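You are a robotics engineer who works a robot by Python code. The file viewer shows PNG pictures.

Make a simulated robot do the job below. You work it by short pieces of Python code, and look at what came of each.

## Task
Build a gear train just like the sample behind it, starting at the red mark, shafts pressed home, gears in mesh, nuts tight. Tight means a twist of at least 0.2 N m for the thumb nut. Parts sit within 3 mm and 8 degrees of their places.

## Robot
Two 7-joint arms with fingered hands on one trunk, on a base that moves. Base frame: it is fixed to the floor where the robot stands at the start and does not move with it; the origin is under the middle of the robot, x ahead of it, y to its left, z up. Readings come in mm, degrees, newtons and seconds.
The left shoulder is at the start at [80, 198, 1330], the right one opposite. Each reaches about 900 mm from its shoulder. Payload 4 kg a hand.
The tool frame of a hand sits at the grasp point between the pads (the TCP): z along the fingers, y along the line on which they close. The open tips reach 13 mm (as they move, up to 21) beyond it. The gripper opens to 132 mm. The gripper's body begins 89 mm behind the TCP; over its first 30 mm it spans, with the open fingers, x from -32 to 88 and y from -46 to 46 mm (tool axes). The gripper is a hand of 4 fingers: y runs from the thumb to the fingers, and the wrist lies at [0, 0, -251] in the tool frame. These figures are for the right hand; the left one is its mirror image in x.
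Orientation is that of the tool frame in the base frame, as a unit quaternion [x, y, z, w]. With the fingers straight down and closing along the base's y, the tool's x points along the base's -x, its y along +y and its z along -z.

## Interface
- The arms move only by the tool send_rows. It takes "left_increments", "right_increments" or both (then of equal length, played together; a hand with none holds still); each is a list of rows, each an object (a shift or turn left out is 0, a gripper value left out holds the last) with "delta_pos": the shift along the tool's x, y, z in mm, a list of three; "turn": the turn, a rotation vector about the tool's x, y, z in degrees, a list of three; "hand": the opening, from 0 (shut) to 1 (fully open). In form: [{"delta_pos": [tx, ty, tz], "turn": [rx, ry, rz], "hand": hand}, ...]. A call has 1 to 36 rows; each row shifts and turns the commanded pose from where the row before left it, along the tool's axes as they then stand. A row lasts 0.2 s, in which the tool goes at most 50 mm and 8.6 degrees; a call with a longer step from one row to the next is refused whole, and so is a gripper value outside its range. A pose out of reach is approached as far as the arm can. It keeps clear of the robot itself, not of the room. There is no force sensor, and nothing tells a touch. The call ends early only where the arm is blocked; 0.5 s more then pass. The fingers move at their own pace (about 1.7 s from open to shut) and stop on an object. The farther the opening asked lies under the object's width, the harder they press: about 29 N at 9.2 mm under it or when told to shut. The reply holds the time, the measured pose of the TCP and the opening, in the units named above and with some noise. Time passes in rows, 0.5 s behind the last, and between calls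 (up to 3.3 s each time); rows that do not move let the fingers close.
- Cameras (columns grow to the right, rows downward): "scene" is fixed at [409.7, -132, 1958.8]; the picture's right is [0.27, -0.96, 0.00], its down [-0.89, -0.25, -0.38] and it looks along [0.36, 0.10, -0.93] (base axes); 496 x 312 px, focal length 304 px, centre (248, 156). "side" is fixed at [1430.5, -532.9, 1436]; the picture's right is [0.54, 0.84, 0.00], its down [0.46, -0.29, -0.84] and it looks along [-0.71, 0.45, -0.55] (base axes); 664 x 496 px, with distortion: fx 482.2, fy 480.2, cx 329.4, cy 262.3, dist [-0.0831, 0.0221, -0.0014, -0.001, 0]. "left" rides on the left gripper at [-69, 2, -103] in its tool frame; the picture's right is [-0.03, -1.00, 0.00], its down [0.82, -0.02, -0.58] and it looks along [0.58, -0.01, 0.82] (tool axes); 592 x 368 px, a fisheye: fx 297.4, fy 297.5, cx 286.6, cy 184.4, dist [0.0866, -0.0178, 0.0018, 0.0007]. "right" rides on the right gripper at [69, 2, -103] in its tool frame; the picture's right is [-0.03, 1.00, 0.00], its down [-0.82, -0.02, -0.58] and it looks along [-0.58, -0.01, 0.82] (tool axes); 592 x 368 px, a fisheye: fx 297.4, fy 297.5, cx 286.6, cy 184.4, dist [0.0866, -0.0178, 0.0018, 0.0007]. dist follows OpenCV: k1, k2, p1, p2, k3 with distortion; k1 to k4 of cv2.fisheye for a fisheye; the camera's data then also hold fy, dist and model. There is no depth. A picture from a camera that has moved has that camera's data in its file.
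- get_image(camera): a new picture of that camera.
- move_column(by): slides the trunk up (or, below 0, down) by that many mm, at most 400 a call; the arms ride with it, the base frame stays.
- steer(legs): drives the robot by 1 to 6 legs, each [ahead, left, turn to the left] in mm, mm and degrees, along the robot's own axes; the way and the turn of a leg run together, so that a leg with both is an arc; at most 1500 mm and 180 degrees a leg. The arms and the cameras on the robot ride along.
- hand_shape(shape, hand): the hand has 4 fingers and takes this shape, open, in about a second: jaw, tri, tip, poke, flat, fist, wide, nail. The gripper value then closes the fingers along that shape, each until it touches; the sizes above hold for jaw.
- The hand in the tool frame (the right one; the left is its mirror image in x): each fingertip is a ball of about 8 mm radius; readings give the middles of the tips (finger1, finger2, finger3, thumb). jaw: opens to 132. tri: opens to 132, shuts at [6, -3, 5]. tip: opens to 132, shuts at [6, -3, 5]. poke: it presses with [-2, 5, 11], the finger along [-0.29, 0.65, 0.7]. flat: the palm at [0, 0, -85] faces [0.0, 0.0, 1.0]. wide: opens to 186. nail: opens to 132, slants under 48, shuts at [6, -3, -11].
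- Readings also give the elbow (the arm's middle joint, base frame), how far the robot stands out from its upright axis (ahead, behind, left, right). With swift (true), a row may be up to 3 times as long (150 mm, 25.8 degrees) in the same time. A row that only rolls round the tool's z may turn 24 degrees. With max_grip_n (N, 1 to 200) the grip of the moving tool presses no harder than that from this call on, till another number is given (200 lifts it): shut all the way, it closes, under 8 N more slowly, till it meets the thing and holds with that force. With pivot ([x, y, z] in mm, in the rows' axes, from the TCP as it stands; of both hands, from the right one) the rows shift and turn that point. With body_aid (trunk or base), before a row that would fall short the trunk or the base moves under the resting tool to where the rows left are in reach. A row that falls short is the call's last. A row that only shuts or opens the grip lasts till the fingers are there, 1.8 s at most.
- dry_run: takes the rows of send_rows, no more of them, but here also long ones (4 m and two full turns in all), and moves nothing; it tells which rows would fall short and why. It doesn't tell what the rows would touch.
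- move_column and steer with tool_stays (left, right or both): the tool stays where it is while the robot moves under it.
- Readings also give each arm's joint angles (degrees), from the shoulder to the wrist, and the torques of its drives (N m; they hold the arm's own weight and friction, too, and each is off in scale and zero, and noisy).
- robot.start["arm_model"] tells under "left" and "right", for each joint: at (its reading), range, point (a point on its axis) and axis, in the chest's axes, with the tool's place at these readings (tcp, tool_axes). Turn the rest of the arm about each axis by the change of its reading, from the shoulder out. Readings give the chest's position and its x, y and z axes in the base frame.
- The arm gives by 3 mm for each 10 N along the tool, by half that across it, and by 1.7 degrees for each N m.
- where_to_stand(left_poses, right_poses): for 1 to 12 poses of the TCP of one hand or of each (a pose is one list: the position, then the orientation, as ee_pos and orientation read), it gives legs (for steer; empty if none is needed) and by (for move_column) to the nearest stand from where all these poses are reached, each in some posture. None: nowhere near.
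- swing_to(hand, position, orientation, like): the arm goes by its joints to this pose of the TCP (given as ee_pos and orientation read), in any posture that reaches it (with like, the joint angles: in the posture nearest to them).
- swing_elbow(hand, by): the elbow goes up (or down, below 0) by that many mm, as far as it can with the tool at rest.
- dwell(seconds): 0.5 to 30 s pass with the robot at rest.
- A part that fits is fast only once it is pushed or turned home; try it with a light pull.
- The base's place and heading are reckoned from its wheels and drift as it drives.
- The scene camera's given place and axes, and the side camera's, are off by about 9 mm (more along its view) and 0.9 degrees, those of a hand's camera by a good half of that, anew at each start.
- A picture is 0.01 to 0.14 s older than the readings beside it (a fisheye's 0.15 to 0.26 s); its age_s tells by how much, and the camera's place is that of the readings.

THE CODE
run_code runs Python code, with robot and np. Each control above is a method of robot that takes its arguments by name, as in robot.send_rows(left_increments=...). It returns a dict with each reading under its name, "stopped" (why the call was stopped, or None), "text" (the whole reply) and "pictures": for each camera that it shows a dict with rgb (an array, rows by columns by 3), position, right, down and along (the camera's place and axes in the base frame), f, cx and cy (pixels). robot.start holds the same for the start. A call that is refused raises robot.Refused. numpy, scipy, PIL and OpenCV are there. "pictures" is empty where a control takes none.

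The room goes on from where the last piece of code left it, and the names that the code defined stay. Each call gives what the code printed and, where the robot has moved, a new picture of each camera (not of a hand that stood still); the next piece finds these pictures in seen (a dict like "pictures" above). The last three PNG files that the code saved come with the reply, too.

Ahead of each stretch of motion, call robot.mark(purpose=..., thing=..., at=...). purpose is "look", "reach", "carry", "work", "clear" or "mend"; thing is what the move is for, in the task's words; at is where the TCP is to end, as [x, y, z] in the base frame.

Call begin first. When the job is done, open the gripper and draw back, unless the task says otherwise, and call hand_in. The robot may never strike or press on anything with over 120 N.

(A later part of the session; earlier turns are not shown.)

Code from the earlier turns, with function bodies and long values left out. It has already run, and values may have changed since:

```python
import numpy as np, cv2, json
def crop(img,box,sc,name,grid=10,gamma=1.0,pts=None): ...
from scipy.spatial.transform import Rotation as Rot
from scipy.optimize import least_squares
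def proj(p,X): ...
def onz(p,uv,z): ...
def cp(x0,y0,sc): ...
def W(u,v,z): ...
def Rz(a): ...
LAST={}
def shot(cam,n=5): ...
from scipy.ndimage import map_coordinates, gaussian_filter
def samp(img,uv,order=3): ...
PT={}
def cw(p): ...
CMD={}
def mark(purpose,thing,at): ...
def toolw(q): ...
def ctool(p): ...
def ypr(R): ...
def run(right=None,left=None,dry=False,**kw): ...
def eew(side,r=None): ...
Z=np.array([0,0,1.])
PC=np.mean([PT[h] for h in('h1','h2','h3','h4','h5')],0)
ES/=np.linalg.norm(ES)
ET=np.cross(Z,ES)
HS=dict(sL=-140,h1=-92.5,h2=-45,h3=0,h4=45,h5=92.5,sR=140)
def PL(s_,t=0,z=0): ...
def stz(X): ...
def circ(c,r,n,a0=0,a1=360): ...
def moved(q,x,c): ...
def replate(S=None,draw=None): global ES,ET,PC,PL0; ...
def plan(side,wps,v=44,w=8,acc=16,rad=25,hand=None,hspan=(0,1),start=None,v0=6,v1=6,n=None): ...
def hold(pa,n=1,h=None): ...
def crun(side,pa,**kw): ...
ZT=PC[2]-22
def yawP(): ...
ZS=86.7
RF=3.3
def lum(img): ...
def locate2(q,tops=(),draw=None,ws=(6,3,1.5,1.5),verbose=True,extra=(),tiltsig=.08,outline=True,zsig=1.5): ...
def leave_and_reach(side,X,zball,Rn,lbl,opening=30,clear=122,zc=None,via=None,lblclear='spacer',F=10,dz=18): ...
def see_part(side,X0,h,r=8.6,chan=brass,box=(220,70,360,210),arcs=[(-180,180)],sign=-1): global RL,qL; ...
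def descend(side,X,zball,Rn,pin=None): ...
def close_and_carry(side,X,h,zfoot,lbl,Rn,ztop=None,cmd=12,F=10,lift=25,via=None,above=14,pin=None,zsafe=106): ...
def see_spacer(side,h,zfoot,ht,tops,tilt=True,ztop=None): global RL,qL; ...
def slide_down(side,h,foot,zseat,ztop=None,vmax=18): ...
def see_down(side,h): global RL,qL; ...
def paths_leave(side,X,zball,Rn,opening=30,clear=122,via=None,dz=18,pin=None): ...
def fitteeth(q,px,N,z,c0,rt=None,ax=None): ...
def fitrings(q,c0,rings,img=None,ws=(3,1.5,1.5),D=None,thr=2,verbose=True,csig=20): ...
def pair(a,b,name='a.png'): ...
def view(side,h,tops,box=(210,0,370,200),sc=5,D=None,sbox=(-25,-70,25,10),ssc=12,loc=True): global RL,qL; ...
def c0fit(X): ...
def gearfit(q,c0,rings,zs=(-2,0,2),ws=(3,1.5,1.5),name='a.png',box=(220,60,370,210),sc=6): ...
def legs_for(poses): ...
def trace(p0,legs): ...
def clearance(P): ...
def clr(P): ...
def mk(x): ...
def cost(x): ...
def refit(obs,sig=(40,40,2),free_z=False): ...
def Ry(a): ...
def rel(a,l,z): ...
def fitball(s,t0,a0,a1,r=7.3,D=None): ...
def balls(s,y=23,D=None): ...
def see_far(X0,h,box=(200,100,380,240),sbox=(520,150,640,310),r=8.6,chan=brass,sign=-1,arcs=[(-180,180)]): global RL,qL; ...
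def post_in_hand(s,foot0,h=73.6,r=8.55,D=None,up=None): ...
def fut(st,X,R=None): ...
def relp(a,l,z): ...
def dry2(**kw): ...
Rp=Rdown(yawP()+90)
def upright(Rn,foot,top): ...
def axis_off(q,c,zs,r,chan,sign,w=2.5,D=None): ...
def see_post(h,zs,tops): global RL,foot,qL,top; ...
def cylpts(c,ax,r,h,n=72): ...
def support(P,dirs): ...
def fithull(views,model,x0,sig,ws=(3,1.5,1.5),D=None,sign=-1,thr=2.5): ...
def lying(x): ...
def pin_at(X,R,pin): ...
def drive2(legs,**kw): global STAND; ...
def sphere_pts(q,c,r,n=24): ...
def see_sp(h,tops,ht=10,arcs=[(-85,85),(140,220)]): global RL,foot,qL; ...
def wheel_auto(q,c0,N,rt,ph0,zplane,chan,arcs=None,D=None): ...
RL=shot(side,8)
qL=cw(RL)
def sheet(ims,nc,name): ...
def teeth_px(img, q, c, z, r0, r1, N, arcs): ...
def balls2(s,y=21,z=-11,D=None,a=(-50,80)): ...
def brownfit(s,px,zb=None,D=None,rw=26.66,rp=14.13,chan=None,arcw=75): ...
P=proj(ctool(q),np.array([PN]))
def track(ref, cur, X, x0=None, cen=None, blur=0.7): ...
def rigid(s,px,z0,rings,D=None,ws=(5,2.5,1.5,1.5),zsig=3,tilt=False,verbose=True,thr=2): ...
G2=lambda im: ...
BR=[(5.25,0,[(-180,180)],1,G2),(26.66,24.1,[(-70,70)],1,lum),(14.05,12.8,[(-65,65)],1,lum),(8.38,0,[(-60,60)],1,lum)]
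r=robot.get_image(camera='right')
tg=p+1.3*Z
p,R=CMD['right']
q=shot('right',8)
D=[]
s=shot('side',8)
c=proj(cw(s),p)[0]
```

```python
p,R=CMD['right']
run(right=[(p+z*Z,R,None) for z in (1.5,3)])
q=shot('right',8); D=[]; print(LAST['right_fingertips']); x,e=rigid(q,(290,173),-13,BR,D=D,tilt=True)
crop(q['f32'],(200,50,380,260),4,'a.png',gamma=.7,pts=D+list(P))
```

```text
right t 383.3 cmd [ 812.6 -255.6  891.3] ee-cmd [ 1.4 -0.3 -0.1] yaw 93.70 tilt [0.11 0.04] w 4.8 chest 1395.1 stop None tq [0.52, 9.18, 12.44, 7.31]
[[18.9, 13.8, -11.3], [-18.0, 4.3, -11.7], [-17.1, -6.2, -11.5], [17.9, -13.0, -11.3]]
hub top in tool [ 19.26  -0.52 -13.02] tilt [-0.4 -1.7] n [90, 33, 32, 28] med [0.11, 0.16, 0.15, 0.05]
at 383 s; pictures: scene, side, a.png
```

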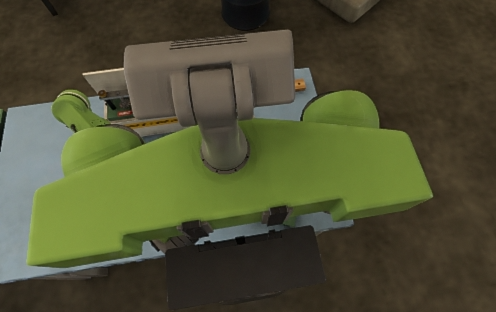

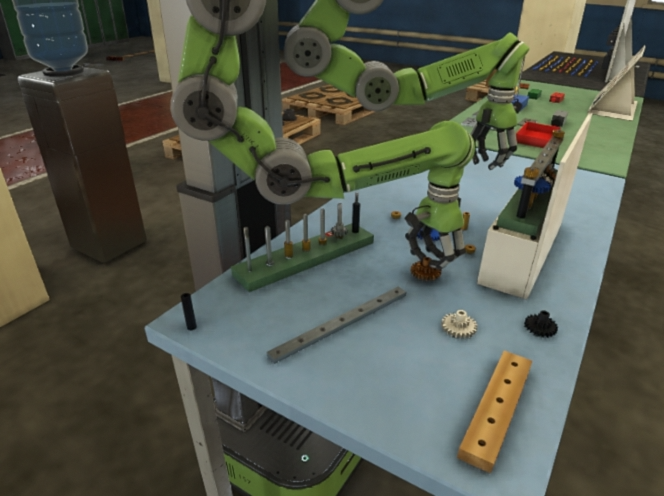

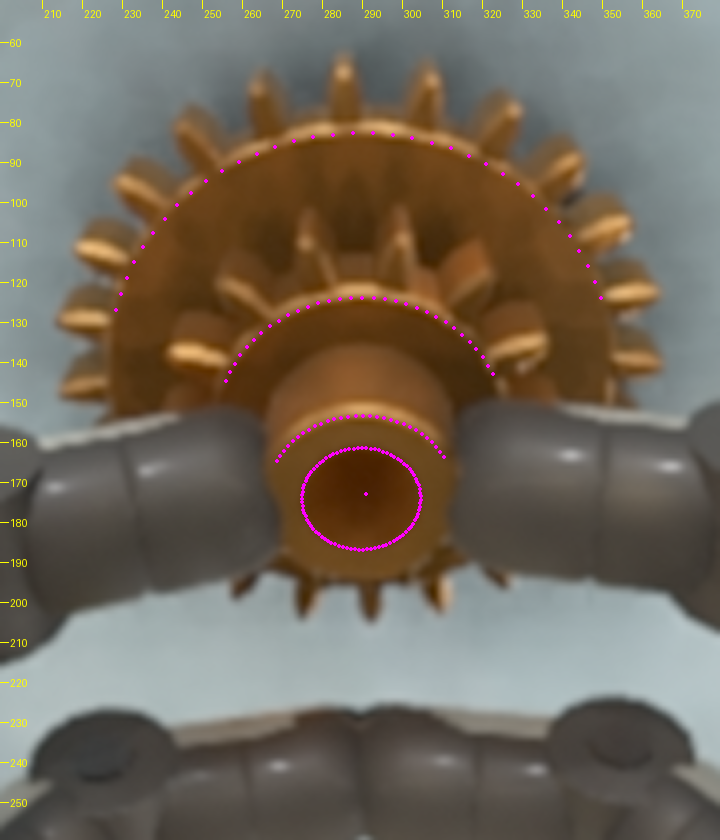

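```python
def phase(s,x,N,dep,r0,r1,arc=85,chan=lum):
    """tooth phase (deg, about tool +z from tool +x) from the teeth against their ground"""
    qt=ctool(s); Rg_=Rot.from_rotvec(np.radians([x[3],x[4],0])).as_matrix(); a=np.radians(np.arange(-arc,arc,.25)); v=0; img=chan(s['f32'])
    for r_ in np.linspace(r0,r1,5): v=v+samp(img,proj(qt,x[:3]+np.c_[r_*np.cos(a),r_*np.sin(a),0*a+dep]@Rg_.T),1)
    v=v-gaussian_filter(v,4*360/N/2); c=(v*np.hanning(len(a))*np.exp(1j*N*a)).sum(); return np.degrees(np.angle(c))/N
red=lambda im:im[:,:,0]-im[:,:,2]
print('wheel',[round(phase(q,x,24,d,28.5,31,chan=red),2) for d in (24.6,26,29)],'pinion',[round(phase(q,x,14,d,16,19,arc=70),2) for d in (13.2,14)])
phW=phase(q,x,24,26,28.5,31,chan=red); phP=phase(q,x,14,13.3,16,19,arc=70)
def plate_ang(R,ph): v=R@np.array([np.cos(np.radians(ph)),np.sin(np.radians(ph)),0]); return np.degrees(np.arctan2(v@ET,v@ES))
print('ES,ET',ES,ET,'Rp x',Rp[:,0],'wheel tooth at plate angle',plate_ang(Rp,phW),'pinion',plate_ang(Rp,phP))
xb=x.copy(); foot=x[:3]+Rot.from_rotvec(np.radians([x[3],x[4],0])).apply([0,0,34.1]); print(foot)
replate(cw(shot('side',10)))
p,R=CMD['right']; print(stz(p),PC[2])
```

```text
wheel [np.float64(-1.57), np.float64(-1.59), np.float64(-1.62)] pinion [np.float64(-10.77), np.float64(-12.04)]
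ES,ET [ 0.06657973 -0.99778111  0.        ] [ 0.99778111  0.06657973 -0.        ] Rp x [ 0.06657973 -0.99778111  0.        ] wheel tooth at plate angle 1.5875153403980655 pinion 10.974994121010369
[18.24628585 -0.27427745 21.05984804]
plate moved [0.03 0.06 0.01] res 0.16
[-178.78  208.2     9.46] 881.8800549086139
at 383 s; pictures: none, as the robot has not moved
```

```python
Rn=Rz(-0.9)@Rp; p,R=CMD['right']
hv=PL(HS['h2'],0,ZS+11)-Rn@foot; print(stz(hv))
mark('carry','brown gear',PL(HS['h2'],0,12)-Rn@foot)
s0=stz(p); h0=stz(hv)
wps=[(p+25*Z,R,14),(PL(h0[0]-45,95,h0[2]+3),Rn),(PL(h0[0]-4,14,h0[2]+3),Rn),(hv,Rn)]
pa=hold(plan('right',wps,v=30,acc=5,rad=40,v0=3,v1=3)); print(len(pa))
crun('right',pa)
q=shot('right',8); D=[]; x,e=rigid(q,(290,173),-13,BR,D=D,tilt=True); foot=x[:3]+Rot.from_rotvec(np.radians([x[3],x[4],0])).apply([0,0,34.1]); print(foot)
view('right','h2',('h3','h4'),box=(190,0,390,300),sc=3,D=D)
```

```text
[-6.3250e+01  1.0000e-02  1.1876e+02]
16
right t 387.4 cmd [ 576.5 -286.9 1000.6] ee-cmd [ 1.9  1.4 -1.4] yaw 92.89 tilt [-0.18 -0.18] w 4.7 chest 1396.3 stop None tq [0.2, 2.12, 10.29, 6.54]
hub top in tool [ 19.7   -0.55 -13.1 ] tilt [-0.3 -3.3] n [90, 32, 32, 28] med [0.06, 0.17, 0.15, 0.08]
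[17.75429845 -0.38455532 20.94308298]
locate n [48, 0, 24, 0] med [0.09, None, 0.35, None] shift [-2.9  -0.3  -1.18] [ 0.16 -0.02  0.24] bias [0.43 0.17 0.97 0.  ] sig [0.09 0.08 0.8 ]
tool [-65.46  -0.36 117.18] yaw 93.05 tilt [-0.02 -0.15] [[18.9, 13.8, -11.3], [-18.0, 4.3, -11.7], [-17.1, -6.2, -11.5], [17.9, -13.0, -11.3]]
at 387 s; pictures: scene, right, side, a.png
```

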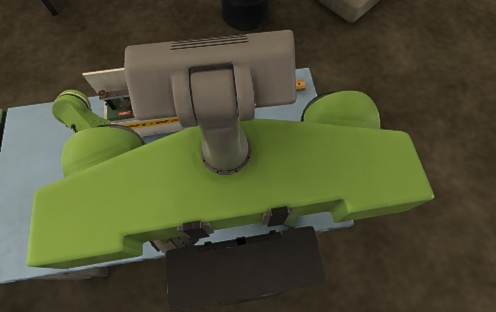

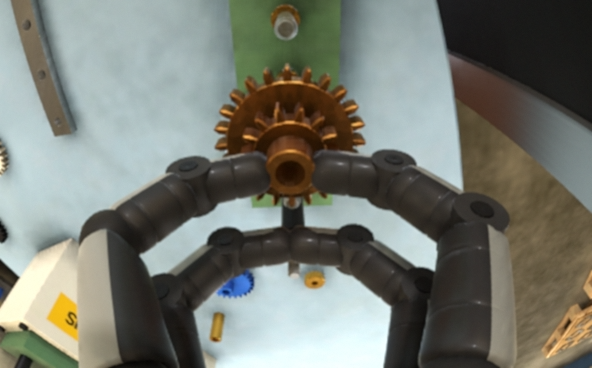

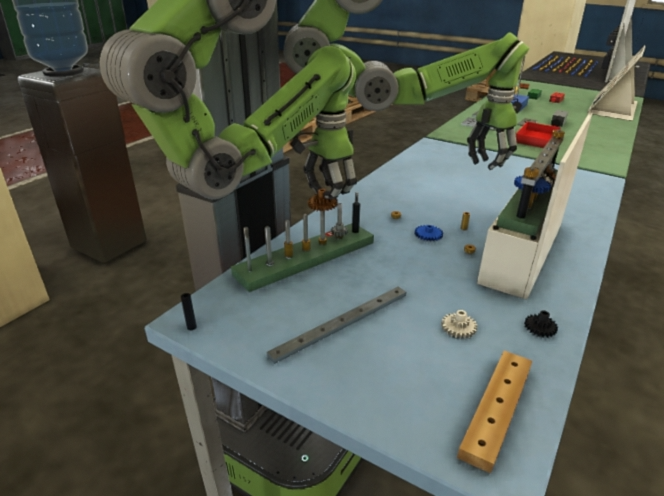

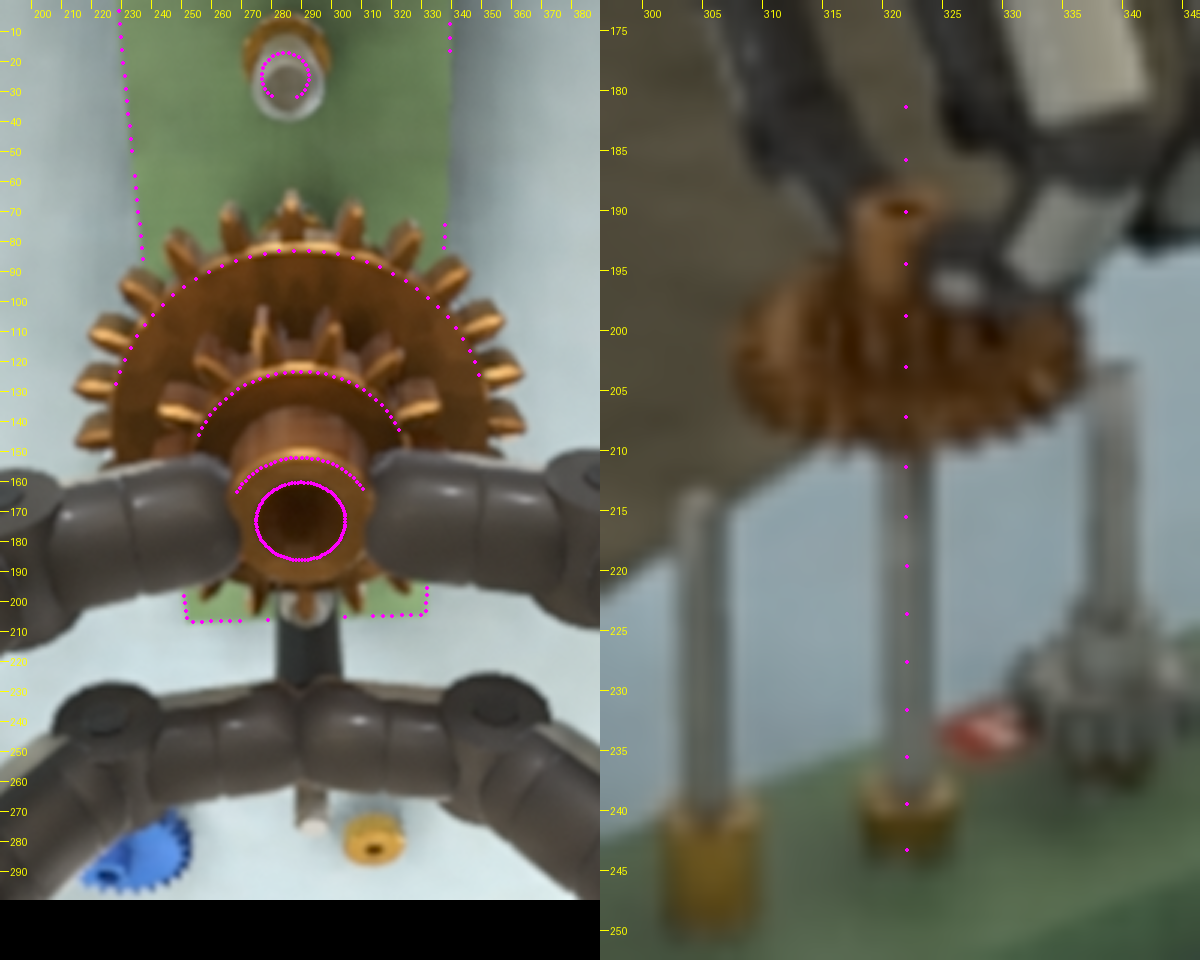

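```python
q0=cw(RL); p0,R0=toolw(q0); print('read',stz(p0),'cmd',stz(CMD['right'][0]),'ee',stz(eew('right')[0]))
q1=moved(q0,np.r_[0.5*ES,0,0,0,0,0],p0)
for name,qq in (('read',q0),('fit',qL)):
    print(name,[proj(qq,PL(HS[h],0,z))[0].round(1).tolist() for h,z in (('h3',ZS),('h3',21),('h1',ZS),('sL',100),('sL',73.6))])
a=crop(RL['f32'],(255,0,315,60),12,None,grid=5,gamma=.8); b=crop(RL['f32'],(262,180,322,290),8,None,grid=5,gamma=.7); pair(a,b,'a.png')
print(RF)
```

```text
read [-6.2550e+01 -6.0000e-02  1.1836e+02] cmd [-6.3250e+01  1.0000e-02  1.1876e+02] ee [-65.23   1.32 117.32]
read [[284.9, 31.9], [285.0, 21.5], [291.9, 204.7], [294.5, 275.4], [293.6, 245.7]]
fit [[284.6, 25.1], [284.8, 16.5], [291.1, 201.7], [293.5, 273.8], [292.6, 243.8]]
3.3
at 387 s; pictures: a.png
```

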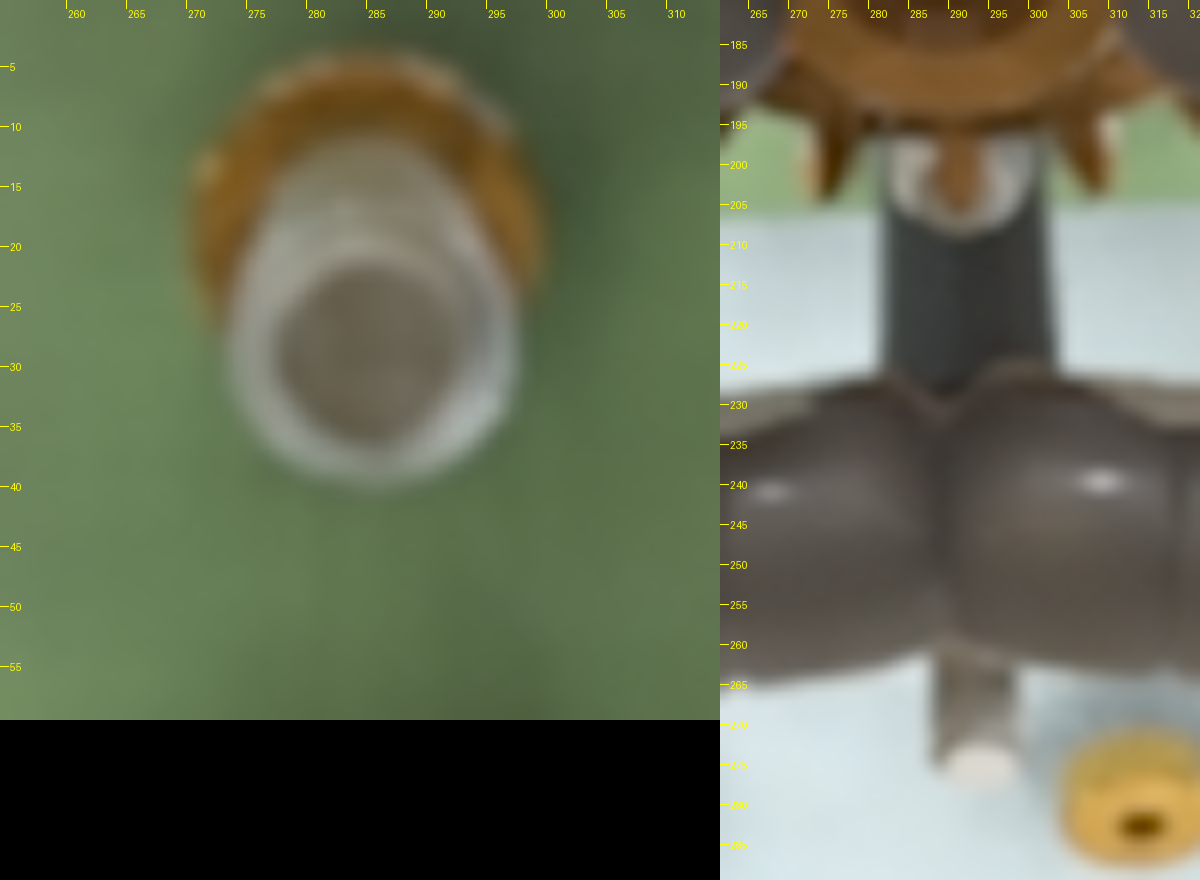

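```python
def locpts(q,obs,sig=(3,3,1.5,.08,.08,.3)):
    c=toolw(q)[0]
    f=lambda x_:np.r_[np.concatenate([(proj(moved(q,x_,c),X)[0]-np.array(px))/sg for X,px,sg in obs]),x_/sig]
    r=least_squares(f,np.zeros(6),loss='soft_l1'); qq=moved(q,r.x,c); print('shift',stz(PC+r.x[:3]).round(2),r.x[3:].round(2),'res',(r.fun[:-6].reshape(-1,2)*np.array([o[2] for o in obs])[:,None]).round(1).tolist()); return qq
qL=locpts(q0,[(PL(0,0,ZS),(285.0,28.9),.3),(PL(0,0,22),(285,19),1),(PL(HS['h1'],0,ZS),(291.2,201.5),.7),(PL(-140,0,100),(294,275.3),1.2)])
p,R=toolw(qL); print('tool',stz(p).round(2),'foot',stz(p+R@foot).round(2),'hub top',stz(p+R@x[:3]).round(2))
pc,Rc=CMD['right']; ef=stz(p+R@foot)-[HS['h2'],0,0]; et=stz(p+R@(x[:3]+(foot-x[:3])*2/34))-[HS['h2'],0,0]
def T(zf,k): e=ef*(1-k)+et*k; return pc-e[0]*ES-e[1]*ET+(ZS+zf-ef[2])*Z
pa=[(T(zf,k),Rc,None) for zf,k in ((6,.1),(2.5,.15),(0,.2),(-2.5,.4),(-6,.8),(-11,1))]
assert abs(ef[0])<2.5 and abs(ef[1])<2 and 94<ef[2]<101
run(right=pa)
q=shot('right',8); D=[]; x2,e=rigid(q,(290,173),-13,BR[1:],D=D,tilt=False,ws=(2.5,1.5,1.5))
see_down('right','h2')
```

```text
shift [-1.23 -0.1   0.6 ] [0.   0.   0.15] res [[-0.0, -0.1], [-0.0, 0.5], [0.3, 0.8], [-0.1, -1.8]]
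tool [-63.79  -0.16 118.96] foot [-4.592e+01 -4.000e-02  9.811e+01] hub top [-4.4150e+01  8.0000e-02  1.3217e+02]
right t 388.9 cmd [ 576.7 -286.1  978.2] ee-cmd [ 0.   0.7 -1.2] yaw 92.89 tilt [-0.07 -0.15] w 4.7 chest 1396.3 stop None tq [0.45, 2.19, 9.49, 7.46]
hub top in tool [17.9  -0.51 -9.73] tilt [-0. -0.] n [31, 32, 29] med [0.2, 0.24, 0.1]
[[18.9, 13.8, -11.3], [-18.0, 4.3, -11.7], [-17.1, -6.2, -11.5], [17.9, -13.0, -11.3]]
at 389 s; pictures: scene, right, side, a.png
```

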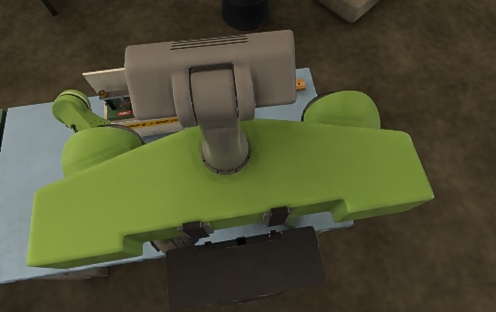

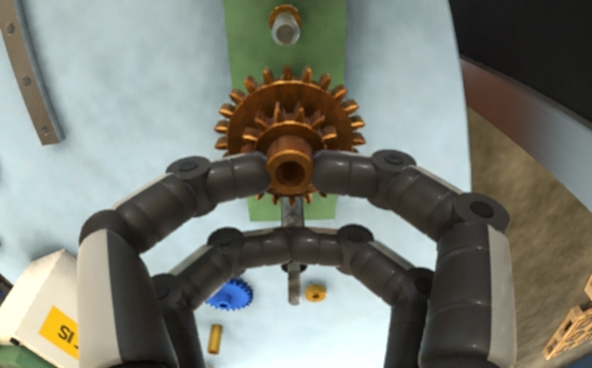

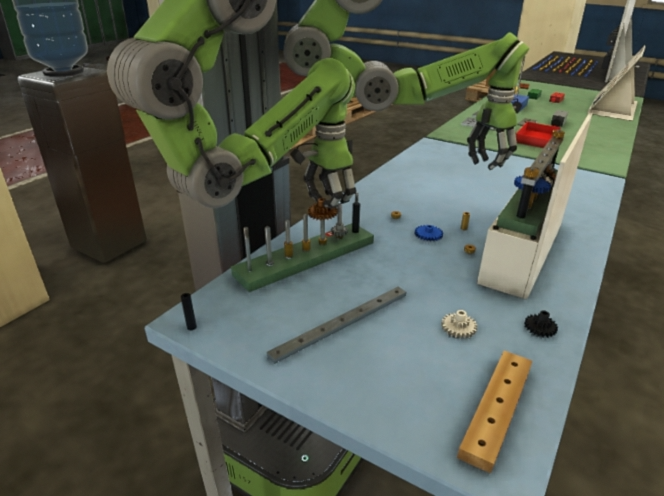

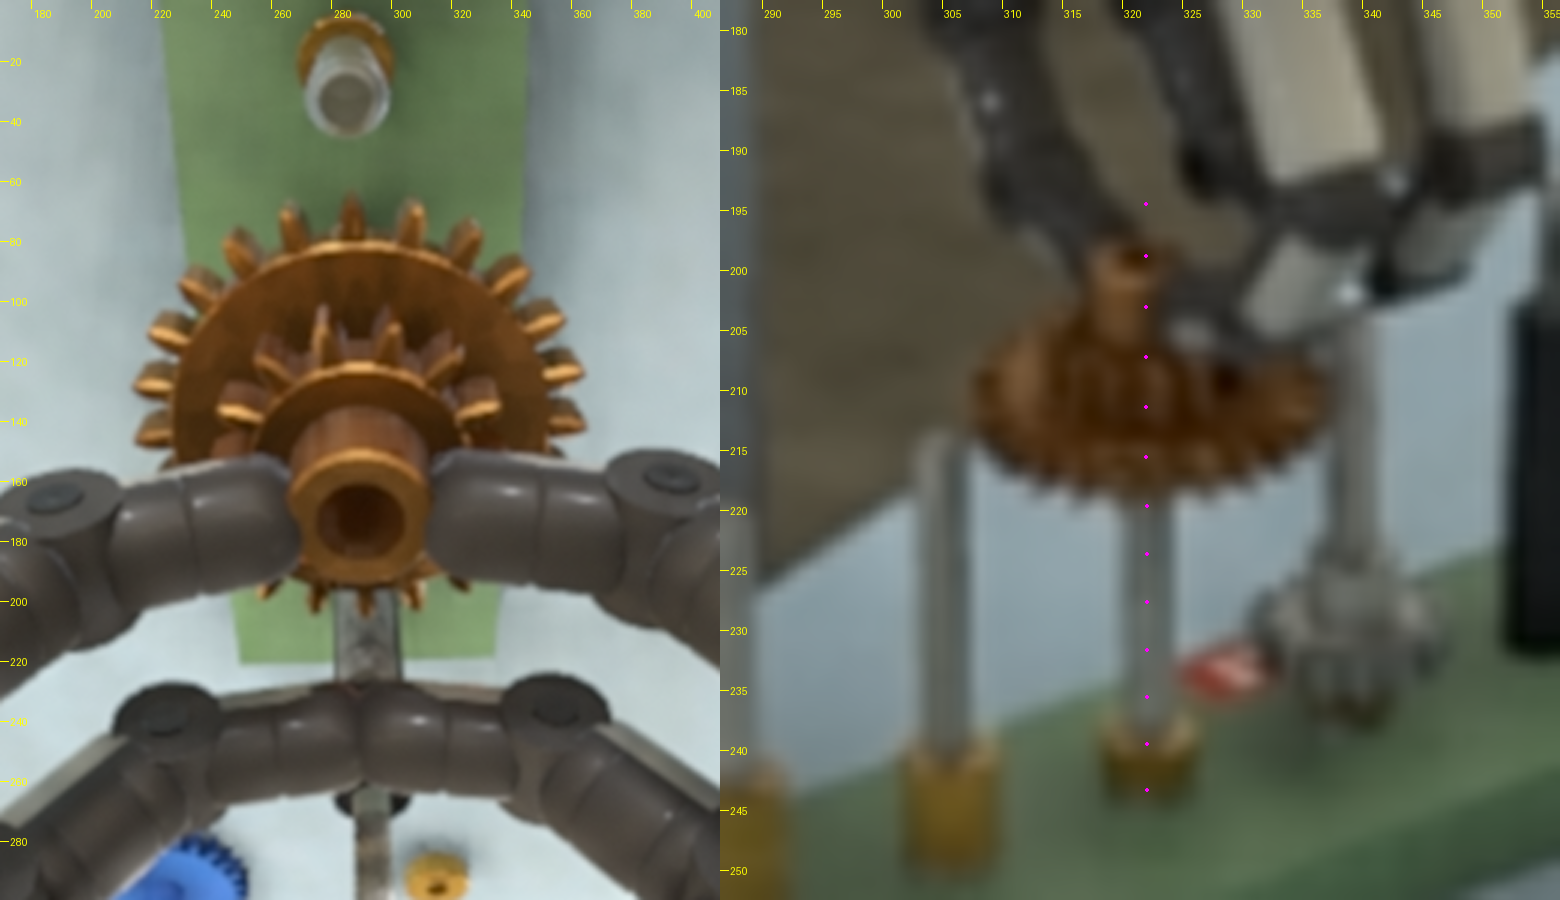

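```python
pc,Rc=CMD['right']; zf=ZS-11
pa=plan('right',[(pc-(zf-62)*Z+.3*ES,Rc,8),(pc-(zf-48)*Z+.4*ES,Rc,6),(pc-(zf-26)*Z+.4*ES,Rc,12),(pc-(zf-14.5)*Z+.4*ES,Rc,4)],v0=5,v1=3,rad=1); print(len(pa))
crun('right',pa)
see_down('right','h2')
```

```text
10
right t 391.3 cmd [ 576.6 -286.5  917. ] ee-cmd [ 0.5  0.8 -0.6] yaw 92.89 tilt [-0.04  0.11] w 5.2 chest 1391.0 stop None tq [0.44, 1.95, 7.66, 6.19]
[[19.1, 12.3, -10.9], [-17.8, 5.0, -12.8], [-17.5, -6.7, -13.2], [17.9, -13.0, -11.3]]
at 391 s; pictures: scene, right, side, a.png
```

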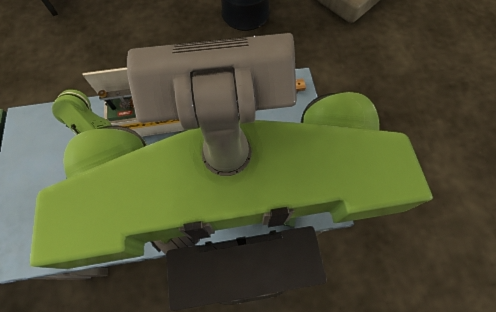

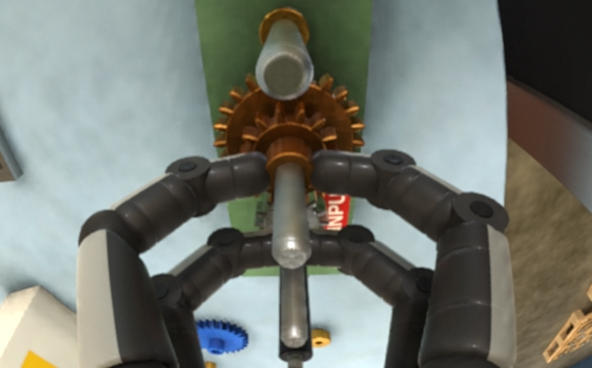

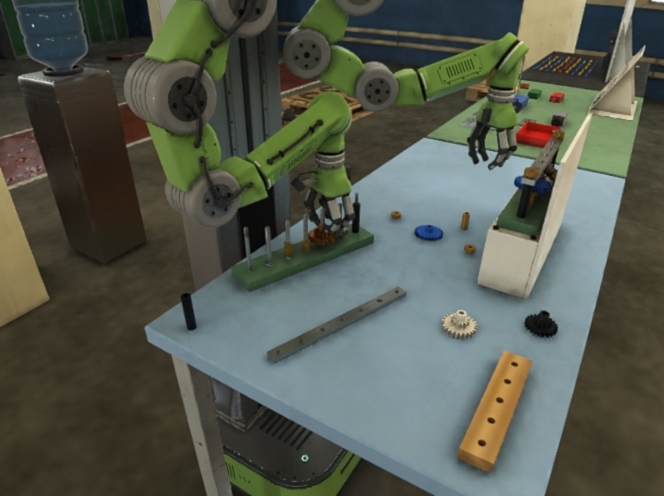

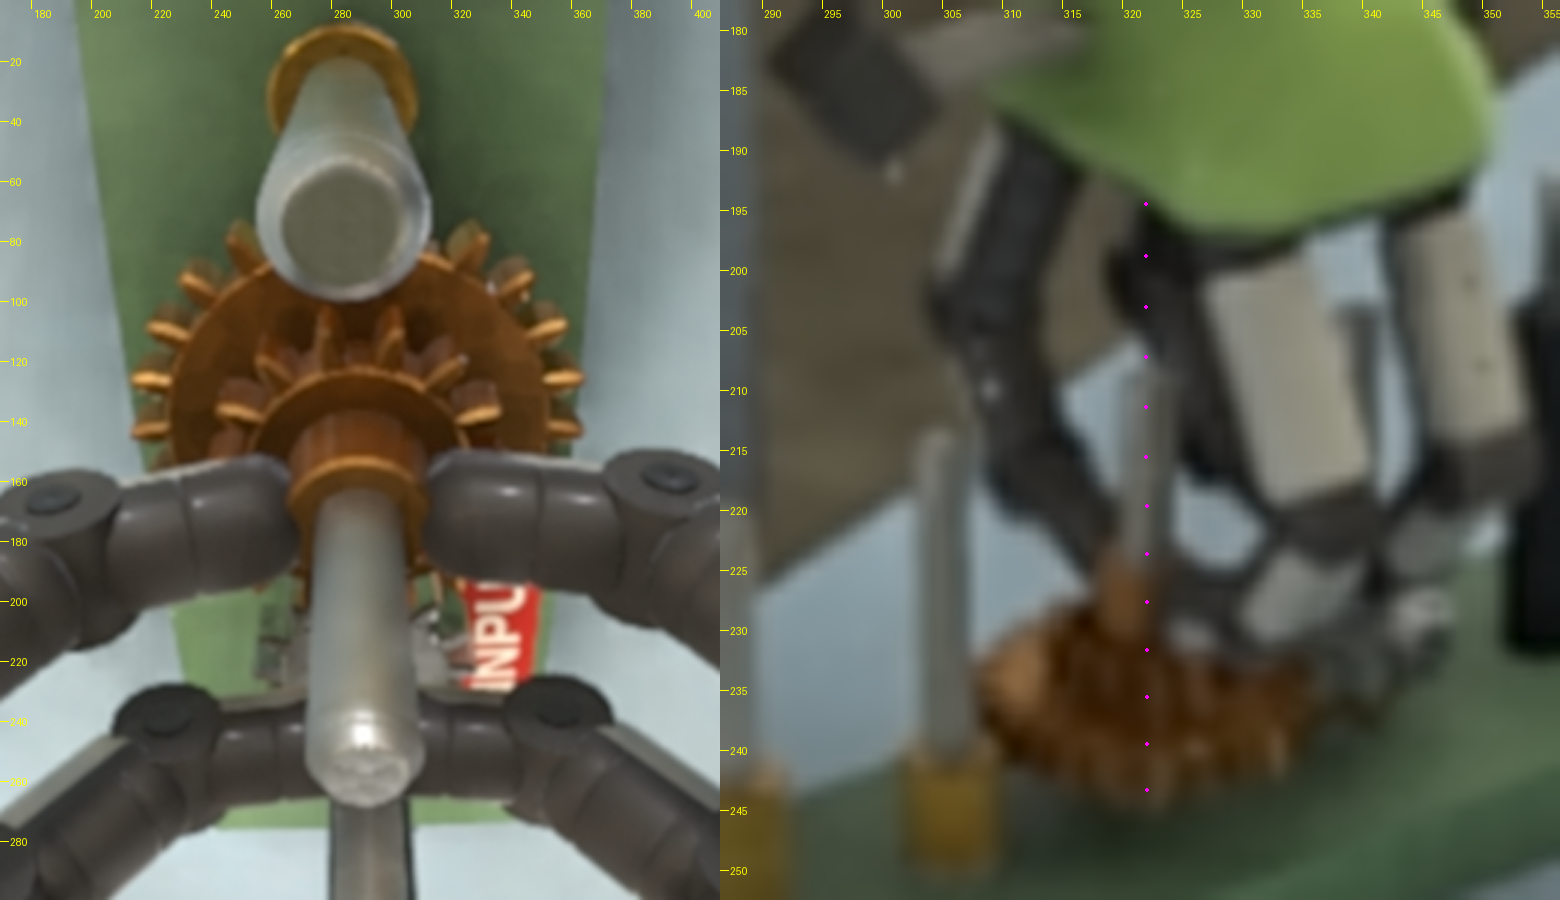

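```python
replate(cw(shot('side',10)))
PINN=np.array([18.45,-.4,0])
def tcp_over(X,z,yaw,side='right'):
    R=Ry(yaw) if False else Rz(yaw-(yawP()+90))@Rp
    return np.r_[X[:2],z]-R@(PINN if side=='right' else PINN*[-1,1,1]),R
print(ypr(Rp),yawP())
p,R=CMD['right']; up=(PL(-64,0,112),R)
for yaw in (-20.2,27.8,93.8,159.8,207.8):
    Rm=Rz((yaw-93.8)/2)@Rp
    for nm,X,zs in (('h3',PL(0),(PC[2]+120,PC[2]+44)),('h4',PL(45),(PC[2]+120,PC[2]+55)),('black',PT['black'],(930,879)),('white',PT['white'],(930,879))):
        wp=[up,(W(760,-330,1010),Rm),(W(760,-330,1010),tcp_over(X,0,yaw)[1])]+[tcp_over(X,z,yaw) for z in zs]
        print(yaw,nm,dry2(right=wp)[:230])
```

```text
plate moved [0.1  0.05 0.02] res 0.16
yaw 93.82 tilt [0. 0.] 3.8409896007675
-20.2 h3 every row is in reach
-20.2 h4 every row is in reach
-20.2 black every row is in reach
-20.2 white every row is in reach
27.8 h3 every row is in reach
27.8 h4 every row is in reach
27.8 black every row is in reach
27.8 white every row is in reach
93.8 h3 every row is in reach
93.8 h4 every row is in reach
93.8 black every row is in reach
93.8 white every row is in reach
159.8 h3 every row is in reach
159.8 h4 every row is in reach
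159.8 black every row is in reach
159.8 white every row is in reach
207.8 h3 every row is in reach
207.8 h4 every row is in reach
207.8 black every row is in reach
207.8 white every row is in reach
at 391 s; pictures: scene, side
```

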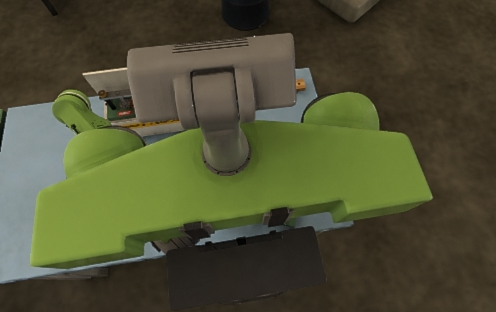

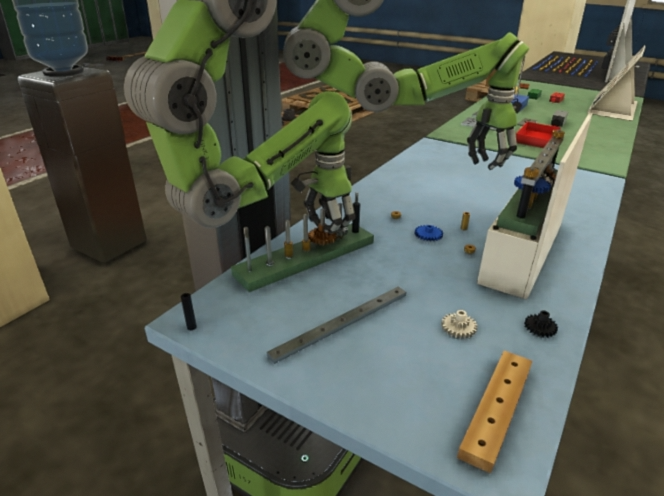

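```python
p,R=CMD['right']; up=np.r_[p[:2],PC[2]+104]
mark('clear','brown gear',up)
crun('right',[(p,R,26/132)]+plan('right',[(up,R)],v=24,v0=6,v1=8))
q=shot('right',8); RL=q; qL=locate2(cw(q),tops=('h2','h3'),draw=None); pt,Rt=toolw(qL); print(stz(pt))
crop(q['f32'],(210,0,370,210),6,'a.png',gamma=.75)
S=shot('side',10); c=proj(cw(S),PL(-45))[0]; crop(S['f32'],(c[0]-40,c[1]-50,c[0]+45,c[1]+15),12,'b.png',grid=5,gamma=.8,pts=proj(cw(S),np.array([PL(-45,0,z) for z in (12,22,33.3,46.1,86.7)])))
```

```text
right t 393.7 cmd [ 576.6 -286.5  985.9] ee-cmd [ 0.7  0.2 -1.1] yaw 92.89 tilt [-0.11 -0.04] w 26.9 chest 1391.0 stop None tq [0.29, 1.77, 8.63, 5.67]
locate n [85, 27, 28, 28] med [0.1, 0.11, 0.5, 0.34] shift [-1.57 -0.17 -1.59] [0.67 0.01 0.27] bias [0.88 0.13 0.29 1.02] sig [0.06 0.06 0.19]
[-64.16  -0.48 103.73]
at 394 s; pictures: scene, right, side, a.png, b.png
```

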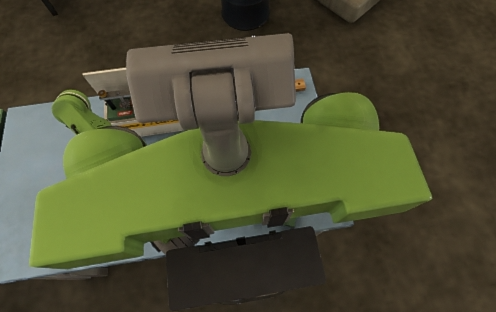

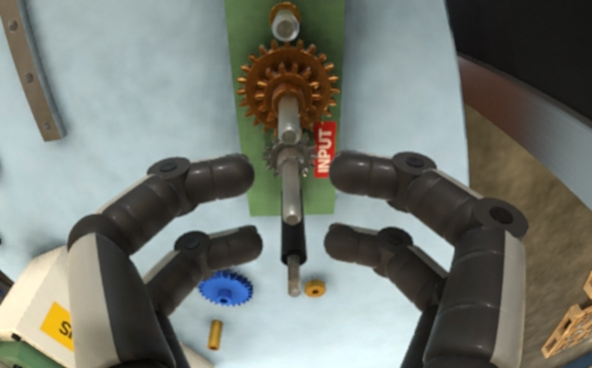

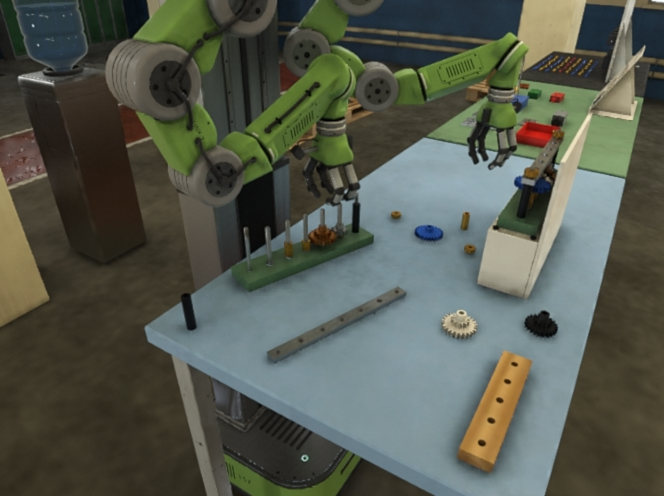

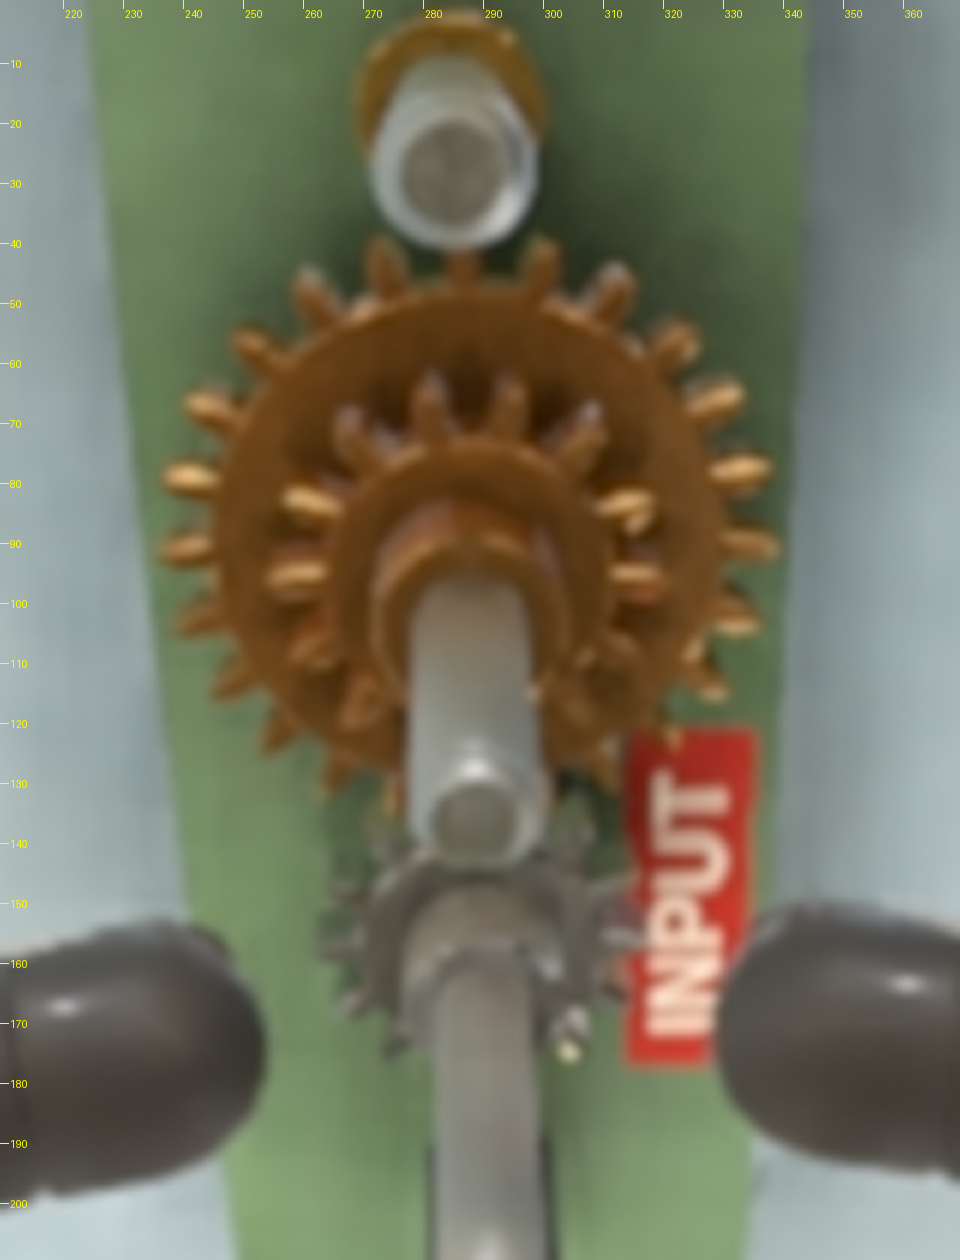

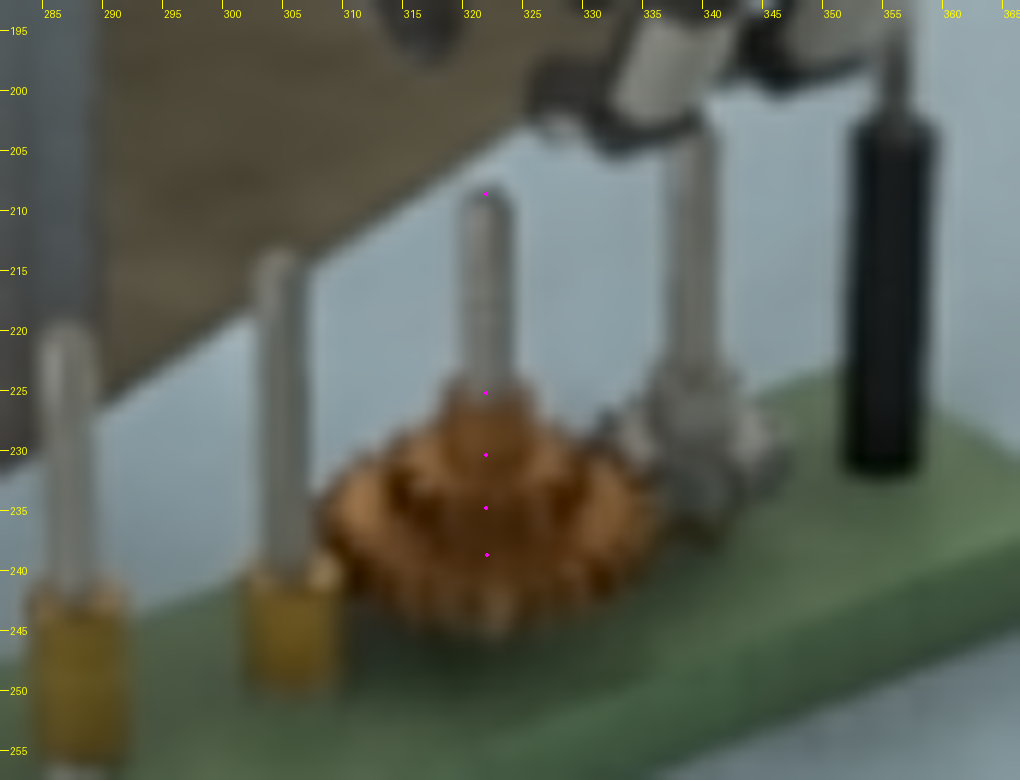

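```python
def phase_w(qq,img,c,N,r0,r1,arcs=(-180,180)):
    """tooth phase in plate angles"""
    a=np.radians(np.arange(arcs[0],arcs[1],.25)); v=0
    for r_ in np.linspace(r0,r1,5): v=v+samp(img,proj(qq,c+r_*(np.outer(np.cos(a),ES)+np.outer(np.sin(a),ET))),1)
    v=v-gaussian_filter(v,4*360/N/2); c_=(v*np.hanning(len(a))**.5*np.exp(1j*N*a)).sum(); return round(float(np.degrees(np.angle(c_))/N),2)
print('pinion',[phase_w(qL,lum(q['f32']),PL(-45,0,z),14,16,19,(-100,100)) for z in (32,33)],'wheel',phase_w(qL,red(q['f32']),PL(-45,0,20.5),24,28.5,31,(-120,120)))
hv,Rb=tcp_over(PT['black'],906,27.8); p,R=CMD['right']
mark('reach','black gear',hv-27*Z)
wps=[(W(680,-310,995),Rz(-12)@R),(W(900,-365,975),Rb),(W(1035,-355,945),Rb),(hv+14*Z,Rb),(hv,Rb)]
pa=hold(plan('right',wps,v=46,acc=14,rad=50,v0=10,v1=5)); print(len(pa))
crun('right',pa)
q=shot('right',10); crop(q['f32'],(210,40,370,200),7,'a.png',gamma=.45)
```

```text
pinion [9.41, 9.28] wheel -1.51
17
right t 397.8 cmd [1070.4 -315.7  906. ] ee-cmd [ 1.6  2.1 -2.6] yaw 27.99 tilt [0. 0.] w 26.9 chest 1394.2 stop None tq [0.47, 18.48, 12.62, 6.47]
at 398 s; pictures: scene, right, side, a.png
```

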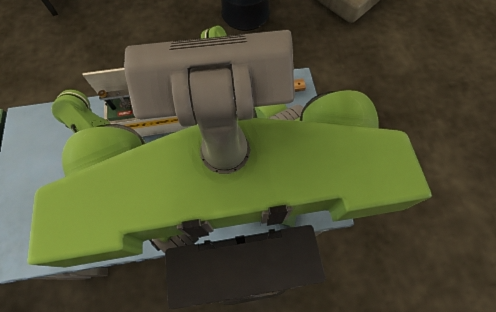

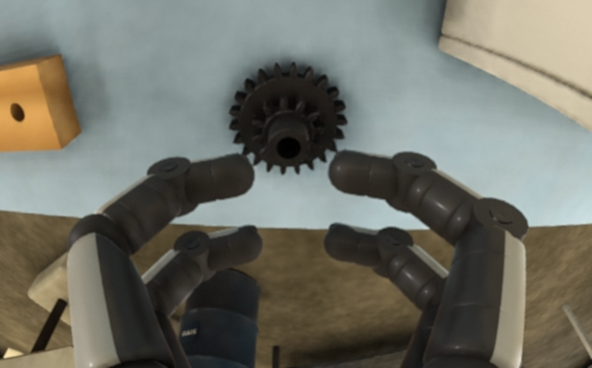

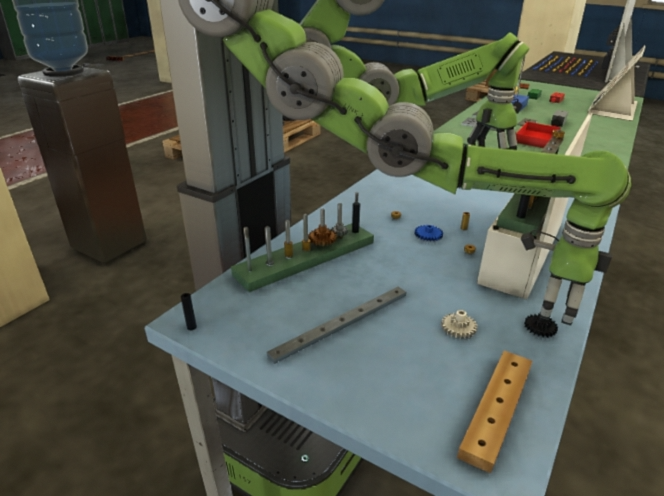

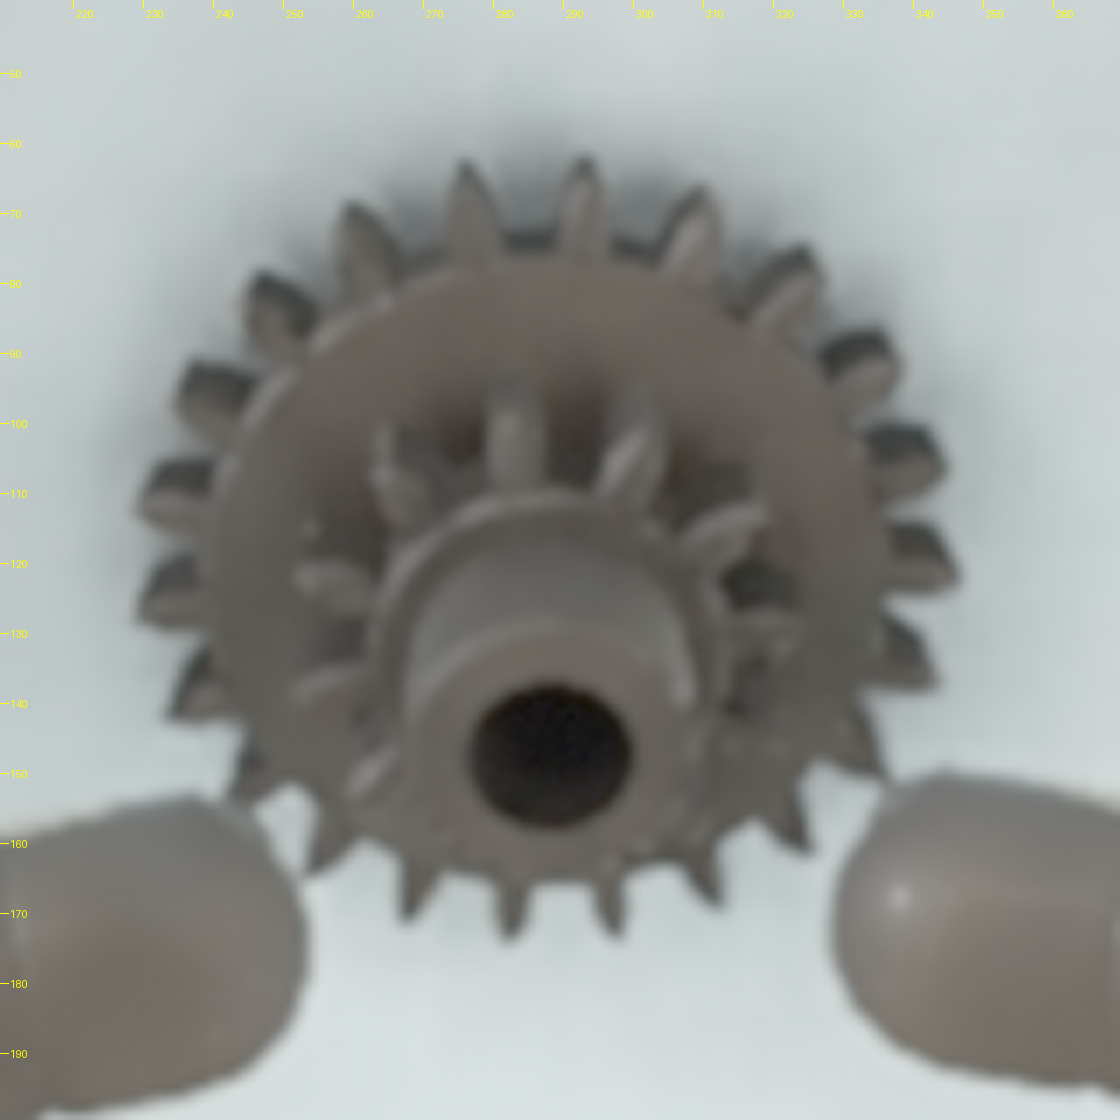

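```python
lg=lambda im:40*np.log(lum(im)+3)
qq=cw(q); p,R=toolw(qq); D=[]; c0=np.ravel(onz(qq,np.array([(288.3,147.5)]),ZT+34.1)); L_=lg(q['f32'])
gaps=[(a-2.5,a+2.5) for a in np.arange(-6,7)*360/22+0]
# tooth tips by hand: far side tops, near side bottoms
f=cp(210,40,7)
near=[f(*v) for v in [(347,203),(465,160),(585,156),(700,185),(808,245),(260,272),(188,364),(882,328)]]
far=[f(*v) for v in [(308,873),(406,922),(510,940),(618,938),(720,908),(810,852)]]
a=fitteeth(qq,near,22,ZT+.5,c0,rt=29.6); b=fitteeth(qq,far,22,ZT+9,c0,rt=29.6)
for r_ in (a,b): print((R.T@(r_[0]-p)).round(2),round(r_[1],2),round(r_[2],2),round(r_[3],2))
print('bore in tool',(R.T@(c0-p)).round(2),'tool z',p[2])
rings=[(4.9,1,ZT+34.1,3,[(-180,180)],1,L_),(24.4,.5,ZT+10,.05,[(-12,-3),(5,12),(-28,-20),(21,28),(140,146),(157,162),(173,179),(-171,-165),(-154,-148)],0,L_),(8.6,.5,ZT+34.1,3,[(-60,60)],-1,L_)]
cc,rr,zz=fitrings(qq,c0,rings,D=D,thr=.8); print((R.T@(np.r_[cc,zz[0]]-p)).round(2),zz-ZT)
crop(q['f32'],(210,40,370,200),7,'a.png',gamma=.45,pts=D+list(proj(qq,circ(np.r_[cc,ZT+21.3],11.9,40)[0])))
```

```text
[16.92 -0.98 45.69] 5.0 29.73 0.14
[16.75 -0.94 37.19] 4.73 29.69 0.1
bore in tool [16.84 -0.87 12.09] tool z 906.0341044128163
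rings r [ 4.82 24.38  9.93] z [895.48 869.88 896.8 ] n [72, 27, 23] med [0.07, 0.35, 0.19]
[17.47 -0.92 10.59] [35.60145329  9.99947395 36.92323924]
at 398 s; pictures: a.png
```

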